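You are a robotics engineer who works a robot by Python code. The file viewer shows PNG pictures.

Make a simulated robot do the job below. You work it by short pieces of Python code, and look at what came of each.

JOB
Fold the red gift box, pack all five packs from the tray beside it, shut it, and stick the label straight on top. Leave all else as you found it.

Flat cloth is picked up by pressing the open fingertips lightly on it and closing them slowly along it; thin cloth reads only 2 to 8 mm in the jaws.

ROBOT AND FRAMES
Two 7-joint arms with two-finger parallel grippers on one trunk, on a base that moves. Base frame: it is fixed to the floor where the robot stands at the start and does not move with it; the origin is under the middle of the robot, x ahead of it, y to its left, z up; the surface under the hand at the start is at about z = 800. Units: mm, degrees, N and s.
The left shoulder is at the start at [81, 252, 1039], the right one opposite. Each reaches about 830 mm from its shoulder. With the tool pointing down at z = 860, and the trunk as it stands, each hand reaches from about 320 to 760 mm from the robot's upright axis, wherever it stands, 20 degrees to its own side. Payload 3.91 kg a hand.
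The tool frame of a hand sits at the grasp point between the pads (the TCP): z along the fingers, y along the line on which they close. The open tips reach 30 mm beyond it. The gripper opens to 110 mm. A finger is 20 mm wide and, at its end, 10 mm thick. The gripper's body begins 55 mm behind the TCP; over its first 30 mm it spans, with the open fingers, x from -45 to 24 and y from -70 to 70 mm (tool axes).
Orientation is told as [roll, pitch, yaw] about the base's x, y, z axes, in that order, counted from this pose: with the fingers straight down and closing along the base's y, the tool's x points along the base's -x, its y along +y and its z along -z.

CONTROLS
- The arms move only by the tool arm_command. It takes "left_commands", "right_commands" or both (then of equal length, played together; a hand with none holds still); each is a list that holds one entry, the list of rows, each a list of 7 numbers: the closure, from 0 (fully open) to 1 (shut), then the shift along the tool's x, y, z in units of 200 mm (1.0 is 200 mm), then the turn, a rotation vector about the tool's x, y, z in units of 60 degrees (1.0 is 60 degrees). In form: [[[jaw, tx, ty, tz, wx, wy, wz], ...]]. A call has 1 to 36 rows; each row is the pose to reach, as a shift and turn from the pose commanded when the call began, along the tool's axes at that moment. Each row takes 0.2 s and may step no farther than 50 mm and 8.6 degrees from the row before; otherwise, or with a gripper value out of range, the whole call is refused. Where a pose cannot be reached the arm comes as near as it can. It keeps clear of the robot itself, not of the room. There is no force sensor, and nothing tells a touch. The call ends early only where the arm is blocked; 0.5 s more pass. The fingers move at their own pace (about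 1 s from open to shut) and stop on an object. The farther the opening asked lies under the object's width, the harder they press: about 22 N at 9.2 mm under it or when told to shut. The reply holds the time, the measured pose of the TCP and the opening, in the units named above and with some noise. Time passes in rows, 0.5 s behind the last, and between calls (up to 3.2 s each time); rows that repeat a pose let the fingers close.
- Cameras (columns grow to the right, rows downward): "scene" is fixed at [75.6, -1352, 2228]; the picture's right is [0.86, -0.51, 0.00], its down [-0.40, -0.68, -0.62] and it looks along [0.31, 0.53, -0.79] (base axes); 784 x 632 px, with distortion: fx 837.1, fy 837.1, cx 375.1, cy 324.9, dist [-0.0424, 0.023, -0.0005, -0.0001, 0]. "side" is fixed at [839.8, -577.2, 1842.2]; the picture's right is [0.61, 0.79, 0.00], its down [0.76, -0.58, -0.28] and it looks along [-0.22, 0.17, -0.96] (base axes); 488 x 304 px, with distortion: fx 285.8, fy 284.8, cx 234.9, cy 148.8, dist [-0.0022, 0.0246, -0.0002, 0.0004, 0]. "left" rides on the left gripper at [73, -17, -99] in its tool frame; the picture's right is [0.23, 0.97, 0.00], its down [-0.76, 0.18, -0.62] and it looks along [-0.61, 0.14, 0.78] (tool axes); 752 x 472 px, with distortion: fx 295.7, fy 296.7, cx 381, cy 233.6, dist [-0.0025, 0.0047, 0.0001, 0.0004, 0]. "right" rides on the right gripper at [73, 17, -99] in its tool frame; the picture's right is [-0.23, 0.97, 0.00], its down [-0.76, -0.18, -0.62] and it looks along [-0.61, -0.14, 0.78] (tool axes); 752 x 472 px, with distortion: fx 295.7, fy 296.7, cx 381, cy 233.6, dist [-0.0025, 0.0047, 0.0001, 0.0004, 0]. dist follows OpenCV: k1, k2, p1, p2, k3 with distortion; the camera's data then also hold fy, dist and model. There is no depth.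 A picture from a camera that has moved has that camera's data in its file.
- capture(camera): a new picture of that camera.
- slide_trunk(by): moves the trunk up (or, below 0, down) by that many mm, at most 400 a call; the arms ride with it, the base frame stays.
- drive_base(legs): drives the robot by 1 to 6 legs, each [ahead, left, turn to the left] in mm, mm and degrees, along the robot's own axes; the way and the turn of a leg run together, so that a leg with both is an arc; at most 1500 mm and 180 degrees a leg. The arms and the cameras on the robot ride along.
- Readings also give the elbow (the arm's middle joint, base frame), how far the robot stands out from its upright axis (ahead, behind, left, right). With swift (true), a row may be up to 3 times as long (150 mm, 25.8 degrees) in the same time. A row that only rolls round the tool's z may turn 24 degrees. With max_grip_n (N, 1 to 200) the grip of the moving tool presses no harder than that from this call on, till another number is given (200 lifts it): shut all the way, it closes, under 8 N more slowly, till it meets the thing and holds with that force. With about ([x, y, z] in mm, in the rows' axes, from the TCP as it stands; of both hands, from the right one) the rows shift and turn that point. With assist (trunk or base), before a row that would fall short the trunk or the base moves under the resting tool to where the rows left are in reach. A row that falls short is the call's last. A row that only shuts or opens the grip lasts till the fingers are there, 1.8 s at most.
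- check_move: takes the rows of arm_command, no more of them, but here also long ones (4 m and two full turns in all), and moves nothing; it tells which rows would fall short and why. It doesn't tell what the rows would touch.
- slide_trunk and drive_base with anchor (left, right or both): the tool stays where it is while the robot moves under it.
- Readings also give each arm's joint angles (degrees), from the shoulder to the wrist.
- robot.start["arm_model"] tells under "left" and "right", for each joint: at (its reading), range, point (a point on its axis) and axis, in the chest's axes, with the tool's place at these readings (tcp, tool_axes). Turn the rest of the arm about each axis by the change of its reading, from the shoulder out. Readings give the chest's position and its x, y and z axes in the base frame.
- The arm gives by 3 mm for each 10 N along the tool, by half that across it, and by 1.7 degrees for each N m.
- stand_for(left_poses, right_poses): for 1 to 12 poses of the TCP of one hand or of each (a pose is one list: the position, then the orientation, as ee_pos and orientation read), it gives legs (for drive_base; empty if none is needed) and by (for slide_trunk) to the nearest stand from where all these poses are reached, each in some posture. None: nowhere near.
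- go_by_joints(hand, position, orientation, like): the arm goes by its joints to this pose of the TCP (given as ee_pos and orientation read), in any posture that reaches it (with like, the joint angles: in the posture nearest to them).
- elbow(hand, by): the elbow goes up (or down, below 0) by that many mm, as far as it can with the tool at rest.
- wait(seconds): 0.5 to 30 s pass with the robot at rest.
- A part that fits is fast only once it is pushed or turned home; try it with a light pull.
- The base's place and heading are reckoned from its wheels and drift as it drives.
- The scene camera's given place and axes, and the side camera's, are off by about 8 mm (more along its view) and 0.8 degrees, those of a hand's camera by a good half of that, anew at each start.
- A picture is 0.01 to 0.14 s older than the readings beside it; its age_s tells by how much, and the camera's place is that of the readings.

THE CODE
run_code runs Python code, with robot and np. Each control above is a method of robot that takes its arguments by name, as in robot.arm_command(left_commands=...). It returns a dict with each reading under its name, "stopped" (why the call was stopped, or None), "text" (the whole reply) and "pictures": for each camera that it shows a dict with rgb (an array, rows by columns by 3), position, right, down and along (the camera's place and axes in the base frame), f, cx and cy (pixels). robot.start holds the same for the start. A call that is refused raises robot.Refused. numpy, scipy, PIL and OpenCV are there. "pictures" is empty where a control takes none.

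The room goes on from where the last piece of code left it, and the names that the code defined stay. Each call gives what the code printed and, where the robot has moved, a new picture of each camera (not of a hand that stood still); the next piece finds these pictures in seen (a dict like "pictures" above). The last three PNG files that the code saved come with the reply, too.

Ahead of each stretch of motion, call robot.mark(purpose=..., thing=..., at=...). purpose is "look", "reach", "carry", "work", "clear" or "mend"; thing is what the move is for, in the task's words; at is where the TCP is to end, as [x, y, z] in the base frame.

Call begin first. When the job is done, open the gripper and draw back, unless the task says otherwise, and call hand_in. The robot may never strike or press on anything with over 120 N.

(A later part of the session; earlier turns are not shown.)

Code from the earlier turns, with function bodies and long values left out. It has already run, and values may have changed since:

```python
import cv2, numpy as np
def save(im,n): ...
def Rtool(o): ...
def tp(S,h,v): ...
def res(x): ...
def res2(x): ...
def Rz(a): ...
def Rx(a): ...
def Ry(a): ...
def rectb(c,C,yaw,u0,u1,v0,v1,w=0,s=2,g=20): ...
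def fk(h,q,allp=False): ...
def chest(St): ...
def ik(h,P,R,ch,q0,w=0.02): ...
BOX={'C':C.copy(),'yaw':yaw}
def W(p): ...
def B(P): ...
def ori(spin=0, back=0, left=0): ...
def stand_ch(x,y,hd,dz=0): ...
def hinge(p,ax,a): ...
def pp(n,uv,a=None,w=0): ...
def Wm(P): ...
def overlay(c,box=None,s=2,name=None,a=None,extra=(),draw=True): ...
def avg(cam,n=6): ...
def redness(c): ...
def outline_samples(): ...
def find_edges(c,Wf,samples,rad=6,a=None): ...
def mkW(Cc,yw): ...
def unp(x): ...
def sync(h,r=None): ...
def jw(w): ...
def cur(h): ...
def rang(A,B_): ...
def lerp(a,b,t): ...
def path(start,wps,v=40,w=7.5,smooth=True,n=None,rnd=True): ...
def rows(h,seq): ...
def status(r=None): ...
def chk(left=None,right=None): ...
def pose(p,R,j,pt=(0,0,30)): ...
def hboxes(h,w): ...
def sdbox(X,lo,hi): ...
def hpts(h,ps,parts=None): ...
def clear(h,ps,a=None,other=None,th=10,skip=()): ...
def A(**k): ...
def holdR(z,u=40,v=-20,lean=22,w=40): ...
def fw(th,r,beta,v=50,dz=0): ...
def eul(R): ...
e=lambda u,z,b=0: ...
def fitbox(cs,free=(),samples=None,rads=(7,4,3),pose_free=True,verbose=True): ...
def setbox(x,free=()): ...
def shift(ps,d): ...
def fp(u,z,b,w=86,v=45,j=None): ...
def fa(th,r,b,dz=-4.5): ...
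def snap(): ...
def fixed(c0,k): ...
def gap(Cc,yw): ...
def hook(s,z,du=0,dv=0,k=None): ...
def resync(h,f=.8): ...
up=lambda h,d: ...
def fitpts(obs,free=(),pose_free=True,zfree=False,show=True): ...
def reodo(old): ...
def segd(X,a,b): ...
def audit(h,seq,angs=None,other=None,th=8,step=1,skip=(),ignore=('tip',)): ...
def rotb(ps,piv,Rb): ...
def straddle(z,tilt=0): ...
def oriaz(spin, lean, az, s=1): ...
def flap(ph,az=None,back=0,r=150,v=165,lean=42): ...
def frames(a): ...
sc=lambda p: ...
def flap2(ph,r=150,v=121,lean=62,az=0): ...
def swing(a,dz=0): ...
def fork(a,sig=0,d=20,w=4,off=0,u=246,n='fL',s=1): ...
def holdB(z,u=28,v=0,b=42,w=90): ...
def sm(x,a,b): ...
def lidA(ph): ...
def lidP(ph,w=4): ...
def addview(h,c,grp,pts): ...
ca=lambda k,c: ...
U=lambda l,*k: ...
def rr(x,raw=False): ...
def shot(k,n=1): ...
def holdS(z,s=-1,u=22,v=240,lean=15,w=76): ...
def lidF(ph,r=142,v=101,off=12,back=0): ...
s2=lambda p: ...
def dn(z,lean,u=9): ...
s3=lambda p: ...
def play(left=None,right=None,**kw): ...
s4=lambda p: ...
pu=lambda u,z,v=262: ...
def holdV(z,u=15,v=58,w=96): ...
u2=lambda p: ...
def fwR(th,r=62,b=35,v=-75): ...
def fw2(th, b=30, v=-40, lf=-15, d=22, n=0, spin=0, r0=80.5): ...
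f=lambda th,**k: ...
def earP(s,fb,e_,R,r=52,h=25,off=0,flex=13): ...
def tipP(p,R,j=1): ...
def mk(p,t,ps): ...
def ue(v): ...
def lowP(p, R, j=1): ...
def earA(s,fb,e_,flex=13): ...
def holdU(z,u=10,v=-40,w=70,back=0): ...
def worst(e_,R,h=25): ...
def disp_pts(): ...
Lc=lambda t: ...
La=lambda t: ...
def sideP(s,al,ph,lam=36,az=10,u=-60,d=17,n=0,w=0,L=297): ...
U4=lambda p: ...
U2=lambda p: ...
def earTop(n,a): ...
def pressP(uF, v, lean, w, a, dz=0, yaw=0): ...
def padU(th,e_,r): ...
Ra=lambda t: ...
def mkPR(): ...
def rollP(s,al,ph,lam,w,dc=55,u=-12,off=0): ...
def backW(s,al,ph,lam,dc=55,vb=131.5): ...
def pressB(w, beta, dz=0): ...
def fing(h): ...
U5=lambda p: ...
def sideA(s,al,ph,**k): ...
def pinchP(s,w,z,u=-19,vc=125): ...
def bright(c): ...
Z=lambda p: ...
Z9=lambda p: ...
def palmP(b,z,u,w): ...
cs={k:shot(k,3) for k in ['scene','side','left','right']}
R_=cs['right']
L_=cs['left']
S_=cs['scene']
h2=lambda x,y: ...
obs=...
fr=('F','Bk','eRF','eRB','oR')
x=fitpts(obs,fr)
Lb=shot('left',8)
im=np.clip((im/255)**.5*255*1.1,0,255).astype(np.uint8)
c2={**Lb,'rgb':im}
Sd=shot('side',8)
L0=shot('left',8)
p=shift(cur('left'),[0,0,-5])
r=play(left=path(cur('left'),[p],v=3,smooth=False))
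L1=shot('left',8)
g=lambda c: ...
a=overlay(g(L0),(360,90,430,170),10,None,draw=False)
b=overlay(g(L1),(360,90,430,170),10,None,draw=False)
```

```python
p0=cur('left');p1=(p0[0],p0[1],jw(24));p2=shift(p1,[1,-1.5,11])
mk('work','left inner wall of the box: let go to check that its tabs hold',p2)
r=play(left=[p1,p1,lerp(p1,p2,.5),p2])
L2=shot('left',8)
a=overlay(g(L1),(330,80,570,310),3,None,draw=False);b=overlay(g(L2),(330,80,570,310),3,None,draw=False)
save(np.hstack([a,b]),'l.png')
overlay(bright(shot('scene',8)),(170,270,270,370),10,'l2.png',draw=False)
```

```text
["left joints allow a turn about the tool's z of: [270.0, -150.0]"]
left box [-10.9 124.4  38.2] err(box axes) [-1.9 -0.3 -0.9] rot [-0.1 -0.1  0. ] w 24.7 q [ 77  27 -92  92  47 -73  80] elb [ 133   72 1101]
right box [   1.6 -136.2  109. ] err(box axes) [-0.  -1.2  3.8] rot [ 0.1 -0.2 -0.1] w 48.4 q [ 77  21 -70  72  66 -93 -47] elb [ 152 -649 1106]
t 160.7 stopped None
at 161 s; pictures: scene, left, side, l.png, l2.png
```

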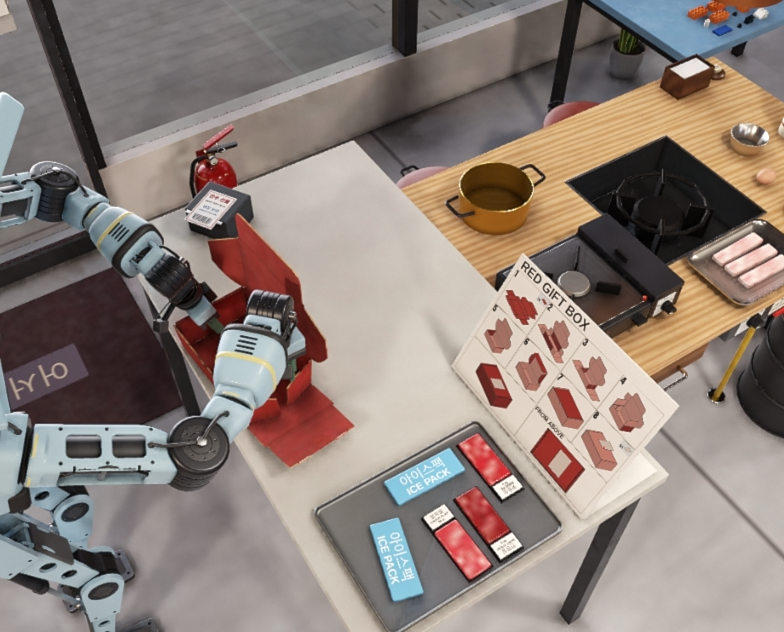

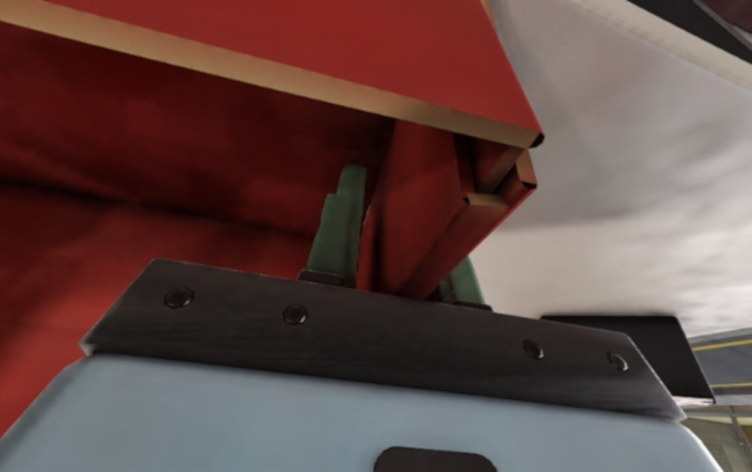

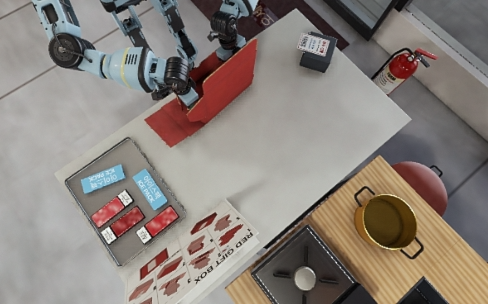

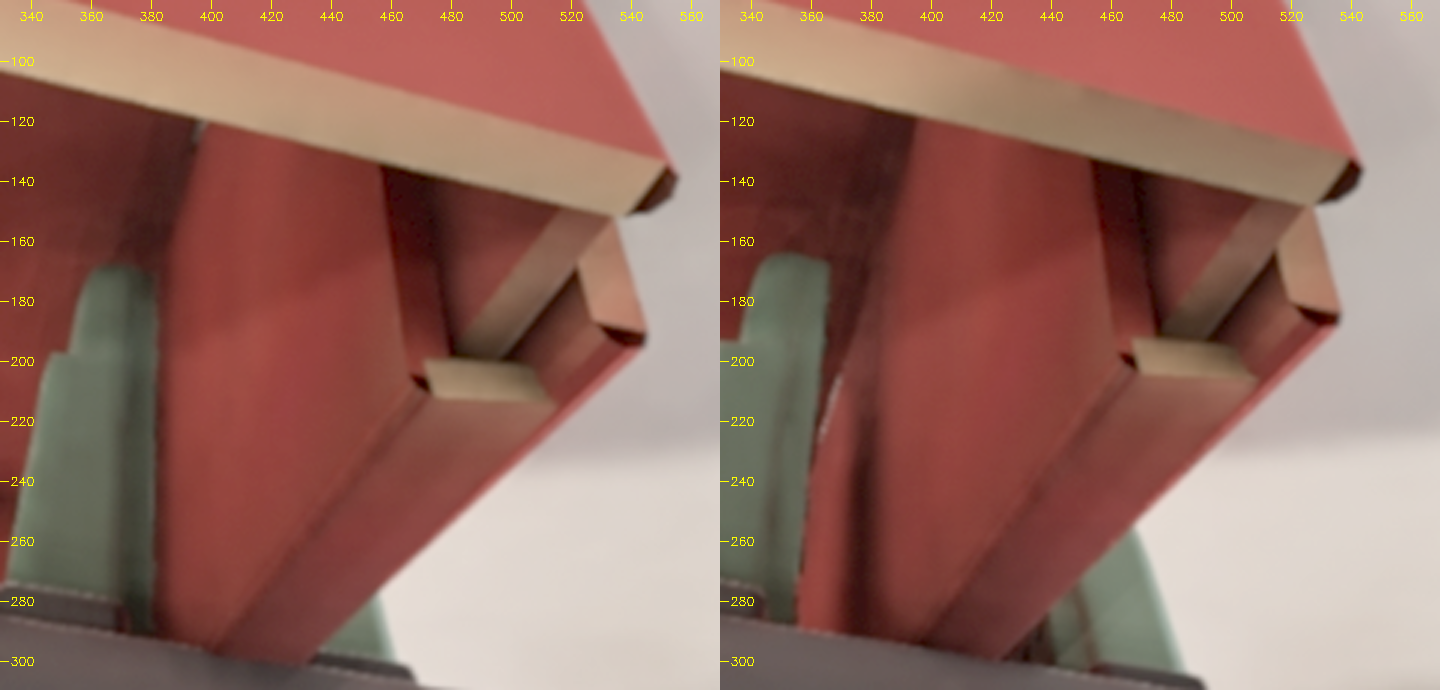

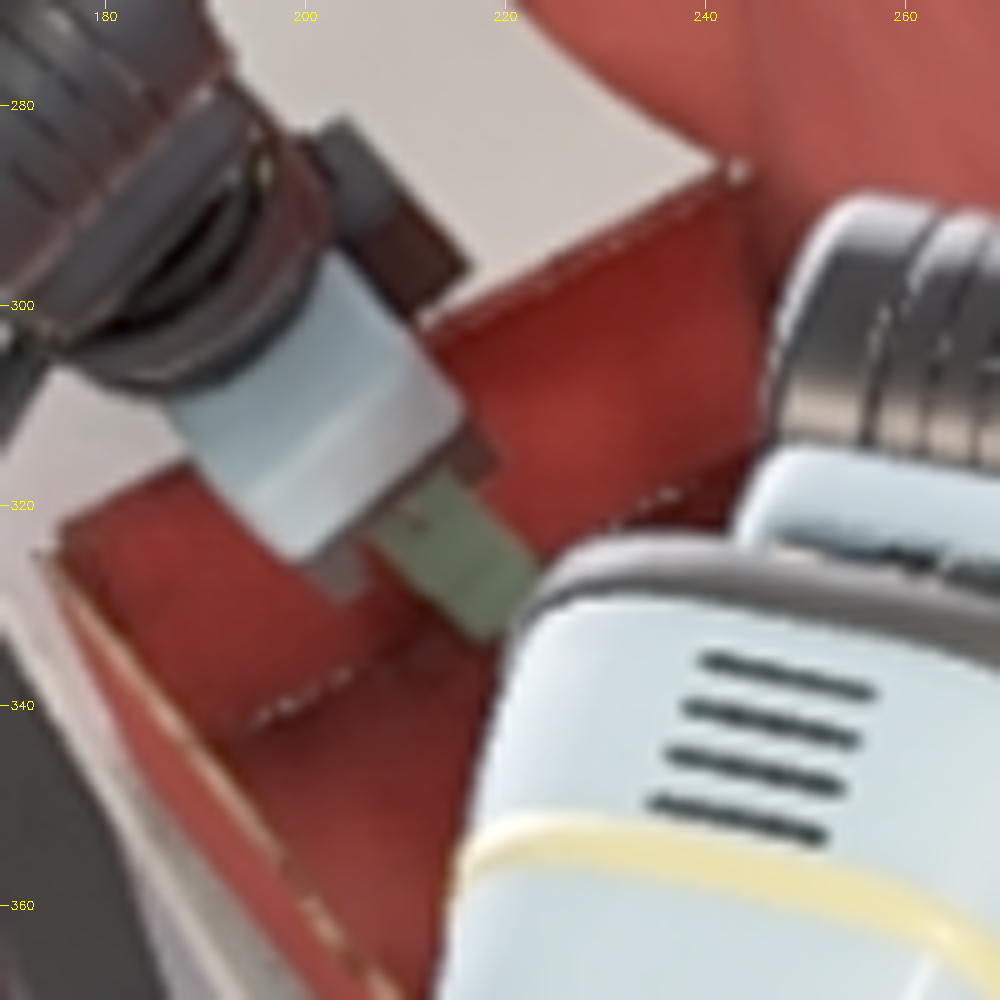

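```python
for n in ['sideP','rollP','backW','pinchP','oriaz']:
    print(n, globals()[n].__code__.co_filename)
cands=[k for k,v in globals().items() if isinstance(v,list) and len(v)>3 and isinstance(v[0],tuple) and len(v[0])==3]
print(cands)
s=-1
for ph,lam in [(14,34),(30,34),(50,32),(70,28),(90,24),(110,18),(130,12),(150,6),(171,0)]:
    w=backW(s,90,ph,lam);p=rollP(s,90,ph,lam,w,55,-19)
    print(ph,lam,round(w,1),B(p[0]).round(1),clear('right',p,sideA(s,90,ph,eRF=90,eRB=90),cur('left'),8))
```

```text
sideP code103
rollP code110
backW code110
pinchP code116
oriaz code37
['keys', 'OS', 'views', 'Ls', 'Rs', 'keysB', 'oL', 'oR', 'seq', 'OS2', 'Ls2', 'sR2', 'sL', 'wps', 's1', 's2_', 'wl', 'sA', 'sB', 'sC', 'ST1', 'PR']
14 34 10.0 [ -19.  -144.1  159.8] {'tip+:iR': 2.6, 'zmin': 126.5}
30 34 30.6 [ -19.  -135.6  148.7] {'tip+:iR': 2.6, 'zmin': 109.7}
50 32 51.5 [ -19.  -125.6  130.9] {'tip+:iR': 2.4, 'zmin': 86.6}
70 28 62.7 [ -19.  -117.9  113.3] {'tip-:eRF': 6.5, 'tip-:oR': 3.5, 'tip-:sR': 5.9, 'tip+:iR': 2.1, 'zmin': 67.4}
90 24 66.0 [ -19.  -113.6   96.2] {'tip-:eRF': 6.5, 'tip-:oR': 3.3, 'tip+:iR': 2.0, 'zmin': 51.3}
110 18 61.5 [ -19.  -111.5   81.7] {'tip-:eRF': 6.5, 'tip-:oR': 3.0, 'tip+:iR': 1.6, 'zmin': 40.5}
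130 12 51.8 [ -19.  -112.4   70.3] {'tip-:eRF': 6.6, 'tip-:oR': 3.4, 'tip+:iR': 1.5, 'zmin': 33.5}
150 6 37.9 [ -19.  -115.8   61.3] {'tip-:eRF': 6.5, 'tip-:oR': 3.0, 'fin-:oR': 6.1, 'tip+:iR': 1.8, 'zmin': 28.4}
171 0 19.8 [ -19.  -121.6   55.3] {'tip-:eRF': 6.5, 'fin-:eRF': 6.5, 'tip-:oR': 3.0, 'fin-:oR': 3.0, 'fin-:sR': 3.0, 'tip+:iR': 1.7, 'fin+:iR': 5.6, 'zmin': 25.3}
at 161 s; pictures: none, as the robot has not moved
```

```python
resync('right',.6)
r0=cur('right');Rv=ori(90,0,0)
wps=[tipP([-1,-141,90],lerp(r0,(r0[0],Rv,0),.4)[1],r0[2]),tipP([-3,-173,88],Rv,r0[2]),tipP([-3,-173,54],Rv,r0[2])]
sA=path(r0,wps,v=30,w=7)
sB=[tipP([-3,v,53],Rv,r0[2]) for v in (-164,-152,-142,-135)]
l0=cur('left');lp=shift((l0[0],l0[1],jw(2)),[0,0,-2])
audit('right',sA+sB,None,lp,th=6,ignore=('xx',))
chk(None,sA+sB)
```

```text
0 ik 0.0 31 elz 1154 {'zmin': 87.2, 'fore': 112}
1 ik 0.0 34 elz 1165 {'zmin': 85.8, 'fore': 128}
2 ik 0.0 36 elz 1155 {'zmin': 63.6, 'fore': 126}
3 ik 0.0 37 elz 1150 {'zmin': 54.0, 'fore': 122}
4 ik 0.0 37 elz 1149 {'tip+:eRF': 2.2, 'zmin': 53.0, 'fore': 119}
5 ik 0.0 37 elz 1148 {'tip-:eRB': -1.0, 'fin-:eRB': 4.3, 'tip+:eRF': -4.9, 'fin+:eRF': 1.8, 'zmin': 53.0, 'fore': 116}
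6 ik 0.0 37 elz 1148 {'tip-:eRB': -4.5, 'fin-:eRB': 3.2, 'tip+:eRF': -2.6, 'fin+:eRF': 1.8, 'zmin': 53.0, 'fore': 113}
7 ik 0.0 37 elz 1148 {'tip-:eRB': -3.4, 'fin-:eRB': 3.2, 'tip+:eRF': 2.4, 'fin+:eRF': 1.9, 'zmin': 53.0, 'fore': 110}
8 rows: every row is in reach
at 161 s; pictures: scene, side
```

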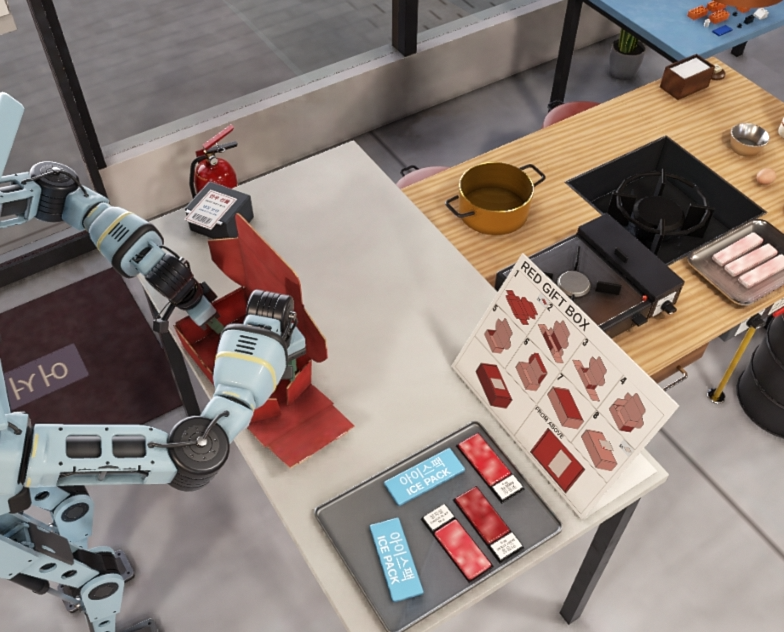

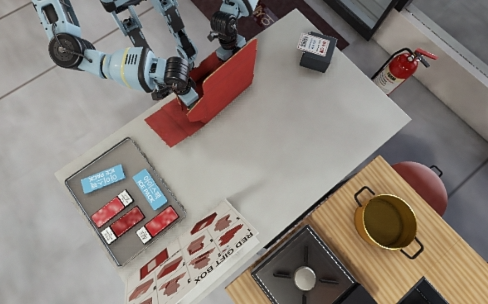

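```python
j=r0[2]
sA=[tipP([-1,-140,91],lerp(r0,(r0[0],Rv,0),.5)[1],j),tipP([-3,-166,92],Rv,j),tipP([-3,-176,76],Rv,j),tipP([-3,-174,55],Rv,j)]
mk('work','right ears of the box',sB[-1])
play([lp],sA+sB)
cs={k:shot(k,3) for k in ['scene','side','left','right']}
a=A(eRF=90,eRB=90,oR=40,sR=0,iR=0)
overlay(bright(cs['scene']),(160,200,380,480),4,'sc.png',a);overlay(cs['right'],None,2,'r.png',a);fing('right')
```

```text
["left joints allow a turn about the tool's z of: [280.0, -150.0]", "right joints allow a turn about the tool's z of: [260.0, -120.0]"]
left box [-10.5 123.3  36.8] err(box axes) [-1.5 -1.4 -0.3] rot [-0.1 -0.1 -0.1] w 9.1 q [ 76  26 -92  92  46 -73  80] elb [ 136   69 1101]
right box [  -3.1 -135.3   81.9] err(box axes) [-0.1 -0.3 -1.1] rot [ 0.1 -0.1 -0. ] w 48.4 q [ 75  22 -72  74  64 -88 -48] elb [ 144 -653 1098]
t 162.7 stopped None
[ -37.3 -135.2   51.9] [ -27.3 -135.2   51.9] [  21.1 -135.3   52. ] [  31.1 -135.3   52. ]
at 163 s; pictures: scene, right, left, side, sc.png, r.png
```

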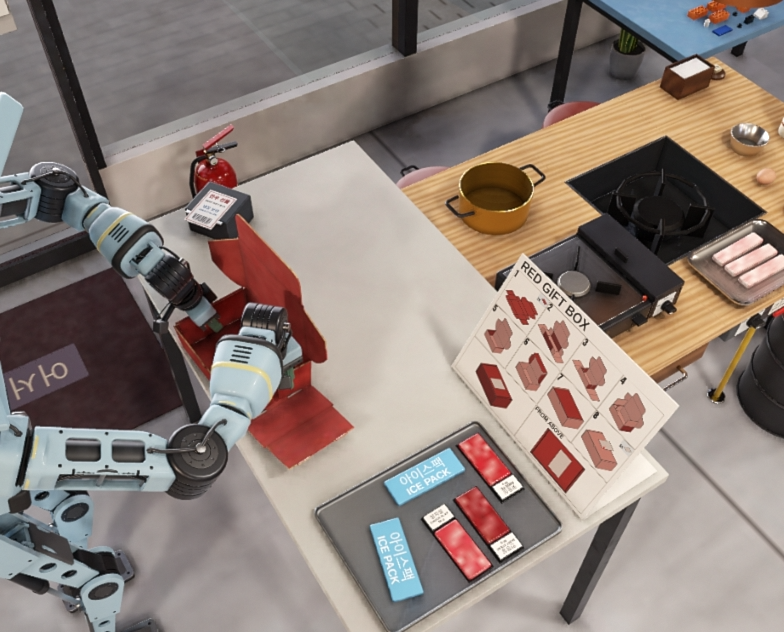

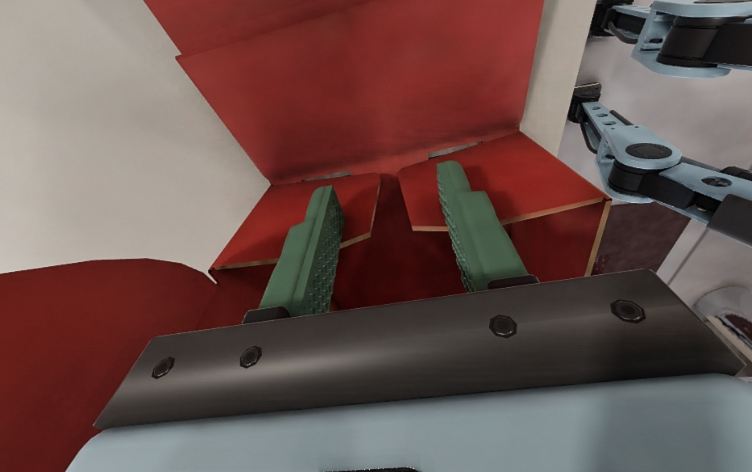

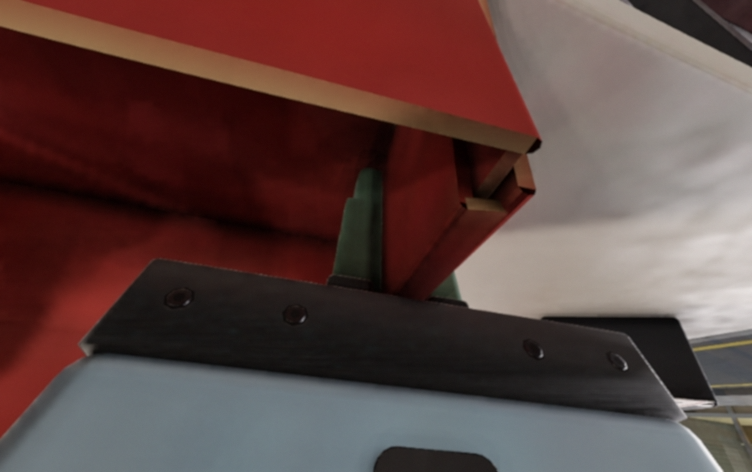

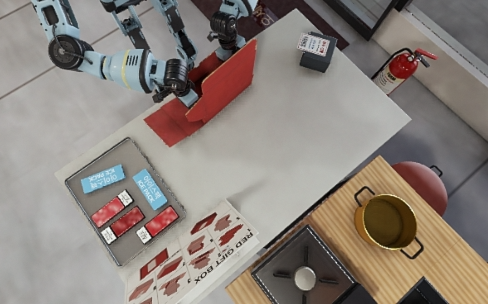

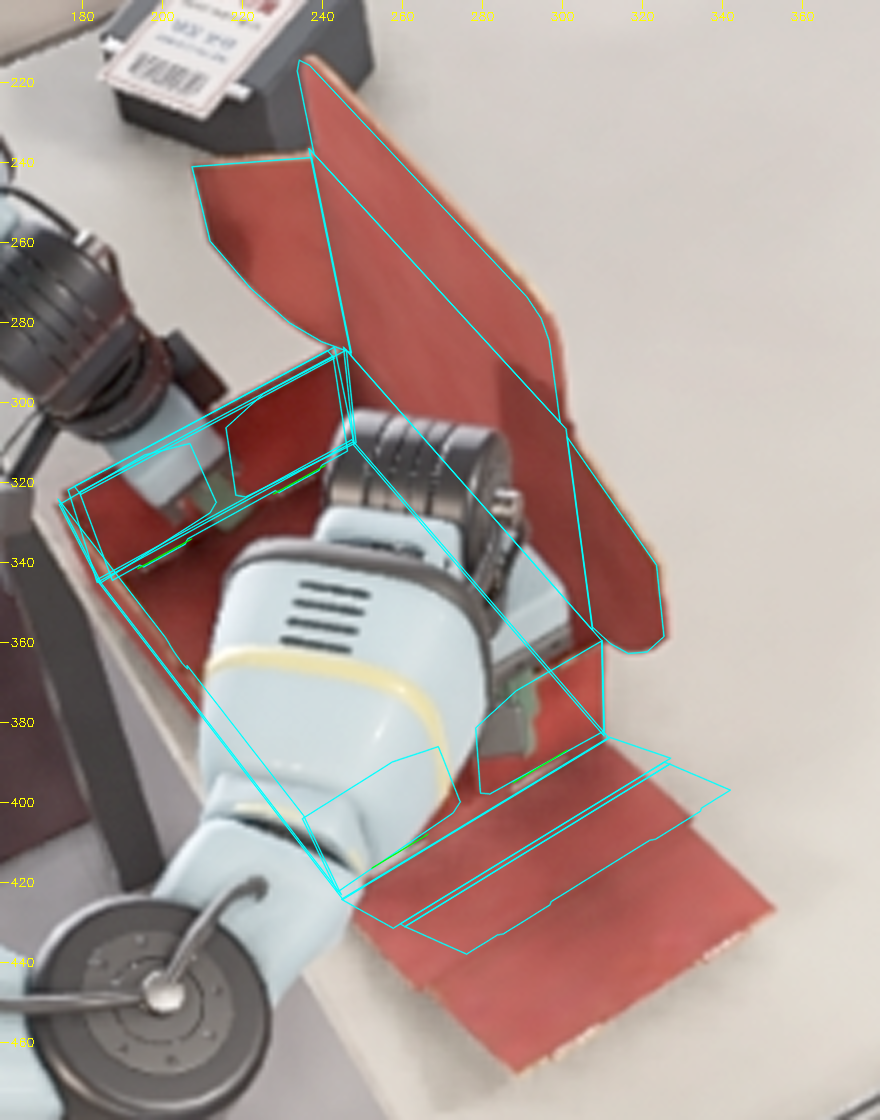

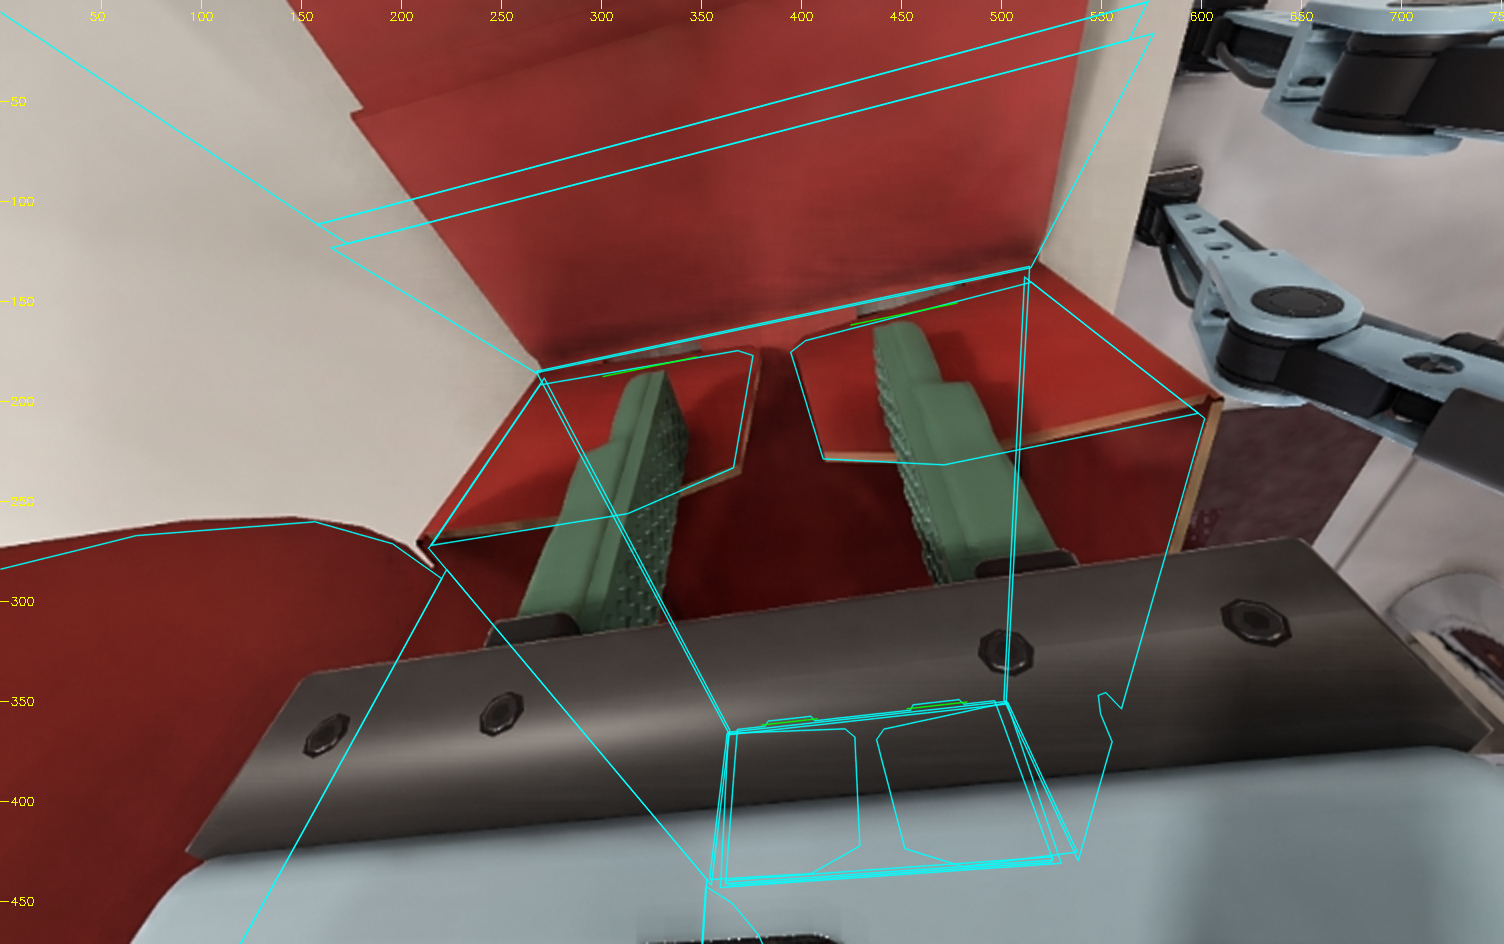

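```python
sB=[tipP([-1.5,v,z],Rv,jw(w)) for v,z,w in [(-120,48,52),(-100,40,62),(-80,33,76),(-63,28,90),(-55,27,102),(-54,27,110)]]
audit('right',sB,None,cur('left'),th=10,ignore=('xx',),skip=('eRF','eRB'))
chk(None,sB)
mk('work','right ears of the box',sB[-1])
play(None,sB)
cs={k:shot(k,3) for k in ['scene','side','left','right']}
a=A(eRF=168,eRB=168,oR=15,sR=0,iR=0)
overlay(bright(cs['right']),None,2,'r.png',a);fing('right')
```

```text
0 ik 0.0 32 elz 1122 {'zmin': 48.0, 'fore': 103}
1 ik 0.0 35 elz 1127 {'zmin': 40.0, 'fore': 95}
2 ik 0.0 36 elz 1124 {'zmin': 33.0, 'fore': 89}
3 ik 0.0 36 elz 1122 {'zmin': 28.0, 'fore': 86}
4 ik 0.0 35 elz 1122 {'zmin': 27.0, 'fore': 86}
5 ik 0.0 35 elz 1122 {'zmin': 27.0, 'fore': 85}
6 rows: every row is in reach
["right joints allow a turn about the tool's z of: [250.0, -130.0]"]
left box [-10.3 123.7  36.7] err(box axes) [-1.3 -1.1 -0.4] rot [-0.1  0.1  0.1] w 9.1 q [ 76  26 -92  92  46 -73  80] elb [ 132   72 1098]
right box [ -1.  -54.3  55.9] err(box axes) [ 0.5 -0.3 -1.1] rot [-0.2 -0.1 -0.2] w 109.6 q [ 74  11 -74  66  60 -86 -44] elb [ 151 -587 1084]
t 164.4 stopped None
[-65.8 -54.2  25.8] [-55.8 -54.2  25.8] [ 53.8 -54.6  26. ] [ 63.8 -54.6  26.1]
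at 165 s; pictures: scene, right, side, r.png
```

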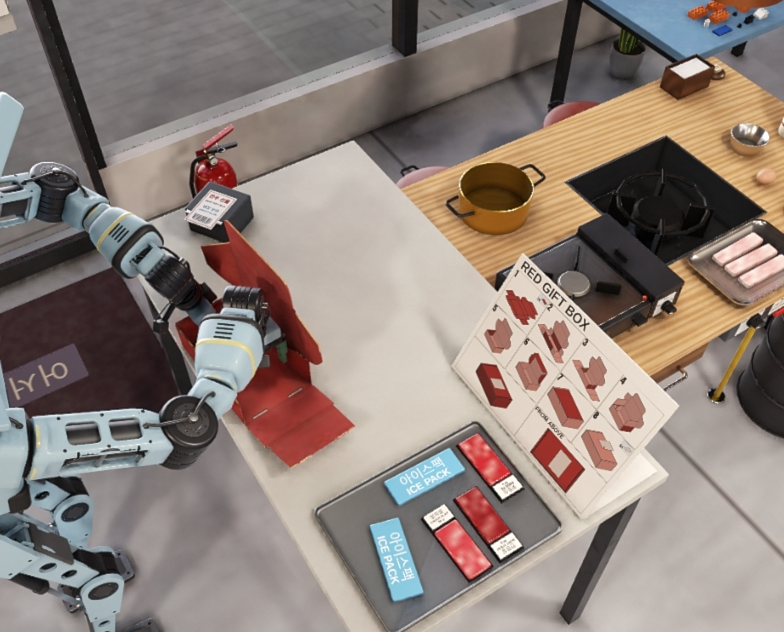

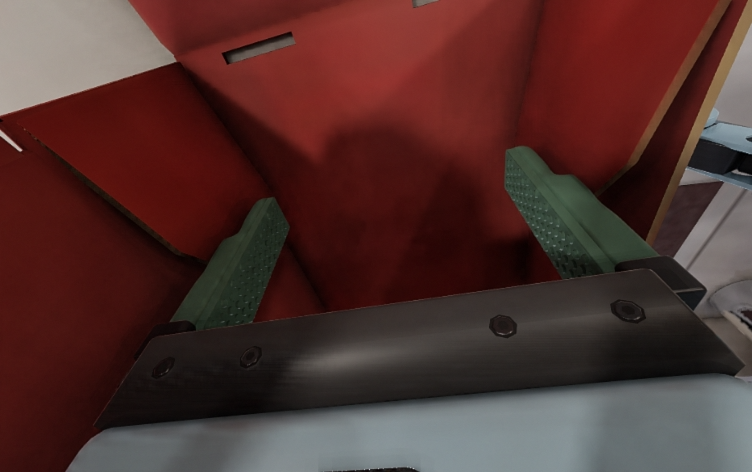

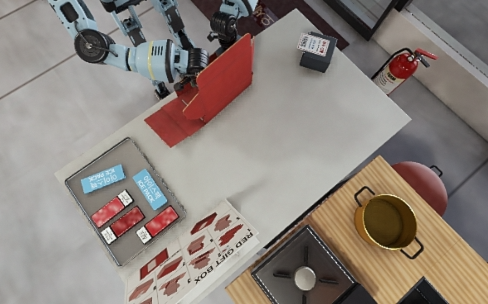

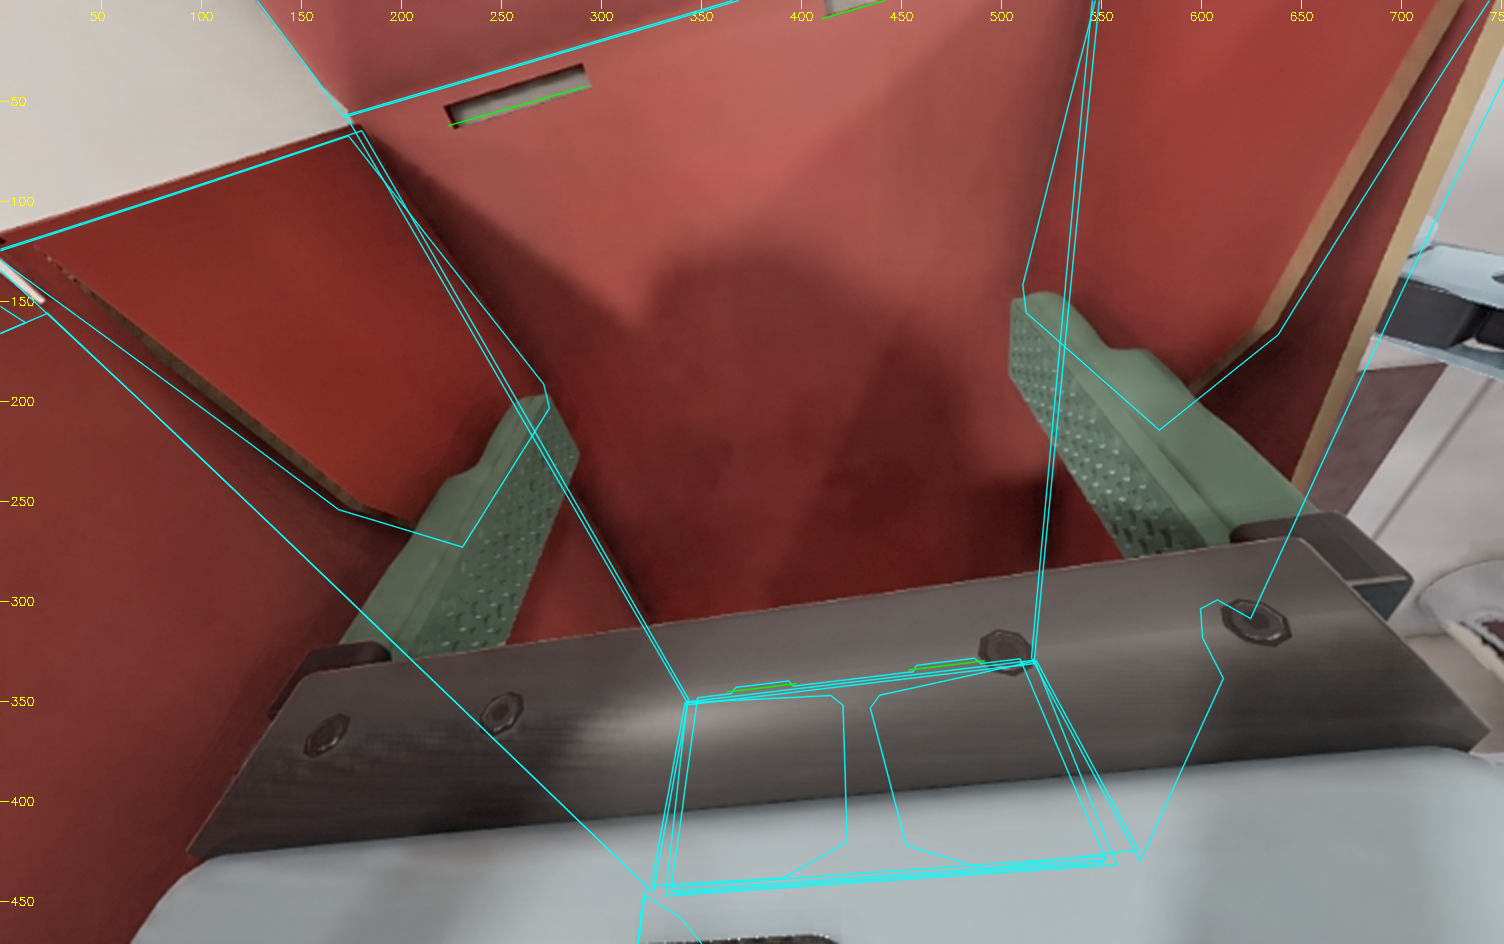

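```python
S=cs['scene'];overlay(bright(S),(160,200,380,480),5,'sc.png',A(eRF=168,eRB=168,oR=15,sR=0,iR=0,lid=12))
resync('right',.6)
r0=cur('right')
pre=sideP(-1,14,1,lam=38,az=0,u=-25,d=22,n=-16,w=0,L=294)
on=sideP(-1,14,1,lam=38,az=0,u=-25,d=22,n=0,w=0,L=294)
for p in (pre,on): print(B(p[0]+30*p[1][:,2]).round(1))
```

```text
[ -25.  -296.2    5.1]
[ -25.  -283.6   15. ]
at 165 s; pictures: sc.png
```

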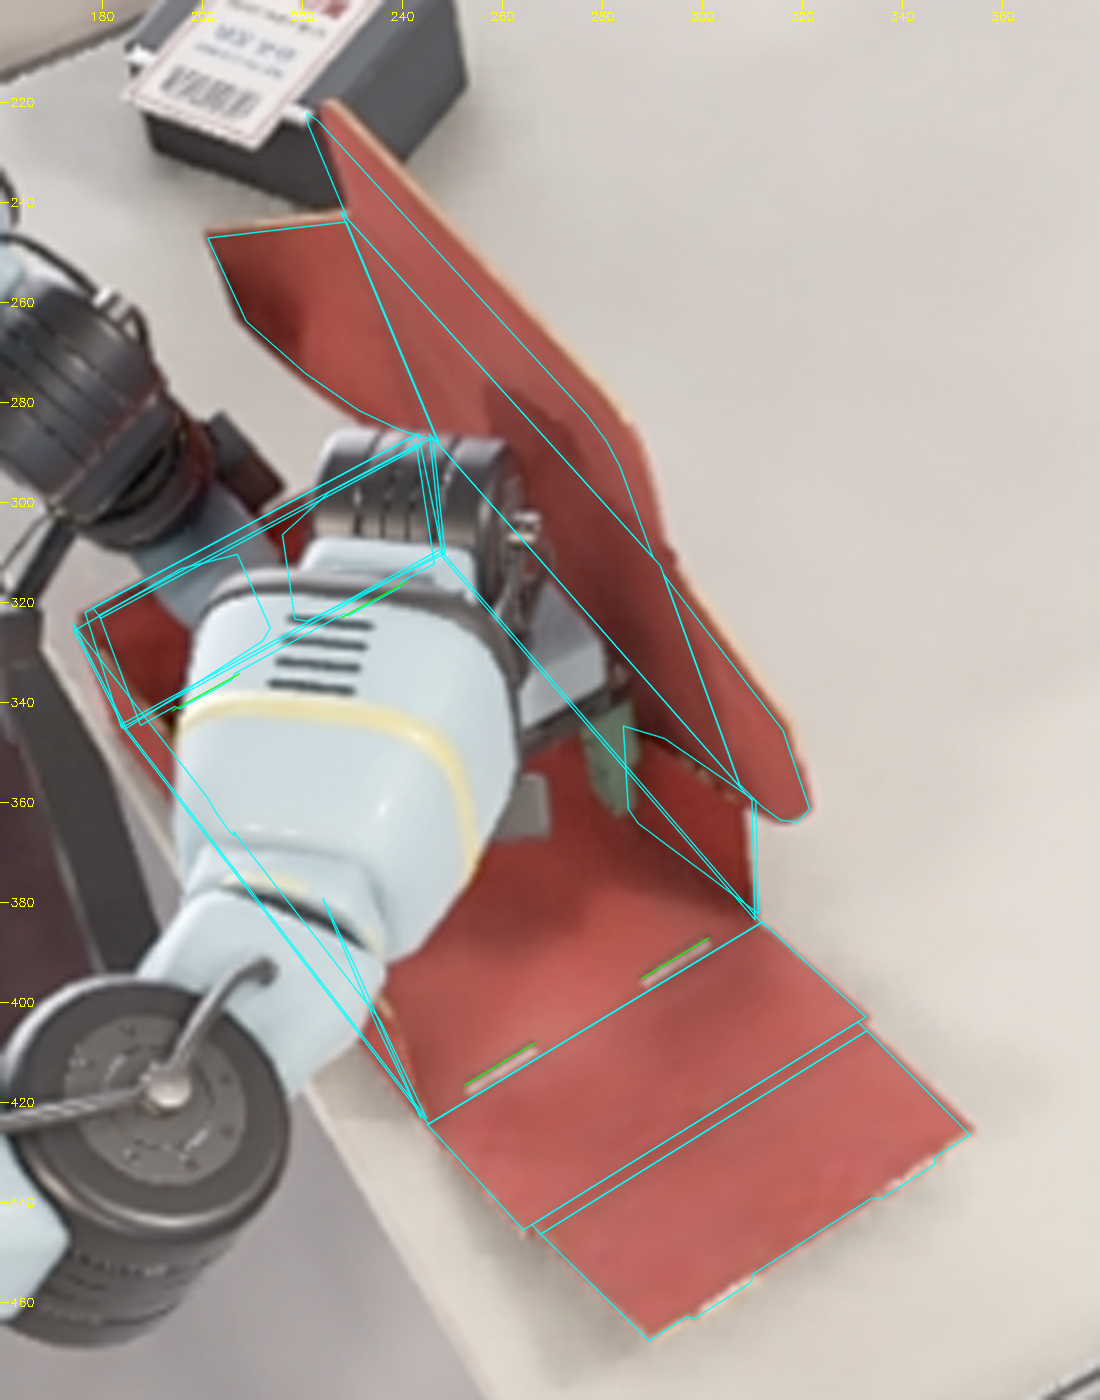

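```python
pre=shift(on,[0,-18,2])
Rt=lambda t: lerp(r0,pre,t)[1]
wps=[tipP([-7,-72,52],Rt(.03),jw(88)),tipP([-12,-105,84],Rt(.12),jw(60)),tipP([-18,-165,102],Rt(.35),jw(20)),tipP([-24,-262,92],Rt(.7),1),tipP([-25,-312,58],Rt(.92),1),pre]
sA=path(r0,wps,v=40,w=8)
a=A(eRF=80,eRB=80,oR=15,sR=0,iR=0)
audit('right',sA,[a]*len(sA),cur('left'),th=12,ignore=('xx',))
AP=[(14,1),(19,1),(25,1),(31,2),(37,2),(43,2),(49,3),(55,4),(61,5),(67,6),(72,7)]
lams=[38,37,36,35,34,34,34,34,34,34,34];ws=[0,0,6,14,24,32,42,52,60,62,62]
sB=[sideP(-1,*ap,lam=l,az=0,u=u,d=22,w=w,L=294) for ap,w,l,u in zip(AP,ws,lams,np.linspace(-25,-19,len(AP)))]
audit('right',sB,[sideA(-1,*ap,eRF=88,eRB=88) for ap in AP],cur('left'),th=12)
chk(None,sA+sB)
```

```text
0 ik 0.0 32 elz 1117 {'zmin': 44.0, 'fore': 89}
1 ik 0.0 34 elz 1147 {'zmin': 69.7, 'fore': 96}
2 ik 0.0 34 elz 1160 {'tip-:eRB': 11.3, 'zmin': 82.2, 'fore': 109}
3 ik 0.0 34 elz 1163 {'zmin': 88.7, 'fore': 125}
4 ik 0.0 34 elz 1164 {'zmin': 92.1, 'fore': 139}
5 ik 0.0 35 elz 1163 {'zmin': 92.6, 'fore': 150}
6 ik 0.0 35 elz 1161 {'zmin': 91.4, 'fore': 164}
7 ik 0.0 35 elz 1158 {'zmin': 89.1, 'fore': 180}
8 ik 0.0 35 elz 1153 {'zmin': 85.3, 'fore': 197}
9 ik 0.0 36 elz 1147 {'zmin': 78.9, 'fore': 207}
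10 ik 0.0 36 elz 1138 {'zmin': 68.6, 'fore': 204}
11 ik 0.0 35 elz 1124 {'zmin': 53.5, 'fore': 196}
12 ik 0.0 37 elz 1102 {'tip+:iR': 7.9, 'zmin': 25.6, 'fore': 175}
13 ik 0.0 37 elz 1091 {'zmin': 10.8, 'fore': 162}
0 ik 0.0 33 elz 1065 {'fin+:iR': 1.4, 'fin-:iR': 9.9, 'zmin': 8.8, 'fore': 146}
1 ik 0.0 34 elz 1075 {'fin+:iR': 1.4, 'fin-:iR': 10.1, 'zmin': 22.7, 'fore': 148}
2 ik 0.0 35 elz 1083 {'fin+:iR': 1.4, 'zmin': 35.4, 'fore': 149}
3 ik 0.0 35 elz 1091 {'fin+:iR': 1.5, 'zmin': 47.5, 'fore': 150}
4 ik 0.0 35 elz 1097 {'fin+:iR': 1.5, 'zmin': 56.5, 'fore': 152}
5 ik 0.0 35 elz 1102 {'fin+:iR': 1.7, 'zmin': 65.2, 'fore': 153}
6 ik 0.0 36 elz 1106 {'fin+:iR': 1.9, 'zmin': 72.5, 'fore': 155}
7 ik 0.0 36 elz 1109 {'fin+:iR': 2.1, 'zmin': 77.5, 'fore': 157}
8 ik 0.0 36 elz 1111 {'fin+:iR': 2.8, 'zmin': 81.3, 'fore': 161}
9 ik 0.0 37 elz 1113 {'fin+:iR': 5.2, 'zmin': 86.8, 'fore': 164}
10 ik 0.0 38 elz 1114 {'fin+:iR': 7.8, 'zmin': 91.1, 'fore': 168}
25 rows: every row is in reach
at 165 s; pictures: scene, side
```

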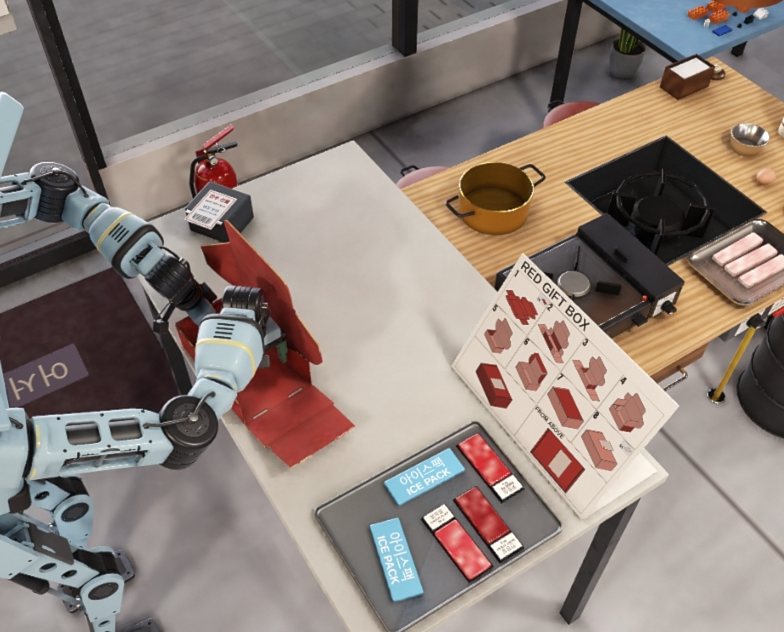

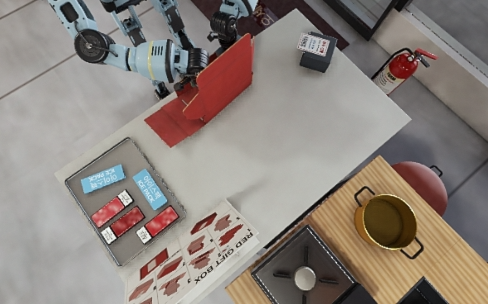

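```python
mk('reach','right side wall of the box',sA[-1])
play(None,sA)
cs={k:shot(k,3) for k in ['scene','side','left','right']}
a=A(eRF=80,eRB=80,oR=15,sR=0,iR=0)
overlay(bright(cs['scene']),(160,200,380,480),5,'sc.png',a);overlay(bright(cs['right']),None,2,'r.png',a);fing('right')
```

```text
["right joints allow a turn about the tool's z of: [180.0, -160.0]"]
left box [-10.4 123.4  36.7] err(box axes) [-1.4 -1.4 -0.4] rot [-0.1 -0.1  0. ] w 9.1 q [ 77  26 -92  92  46 -73  80] elb [ 133   72 1096]
right box [ -25.5 -316.    42. ] err(box axes) [-0.5  4.   1.4] rot [-0.  -0.1 -0. ] w 0.3 q [ 60  37 -45  50  93 -84  -9] elb [  78 -737 1064]
t 167.8 stopped None
[ -25.5 -289.6   24.6] [ -25.5 -297.4   18.5] [ -25.5 -297.7   18.3] [ -25.5 -305.6   12.2]
at 168 s; pictures: scene, right, side, sc.png, r.png
```

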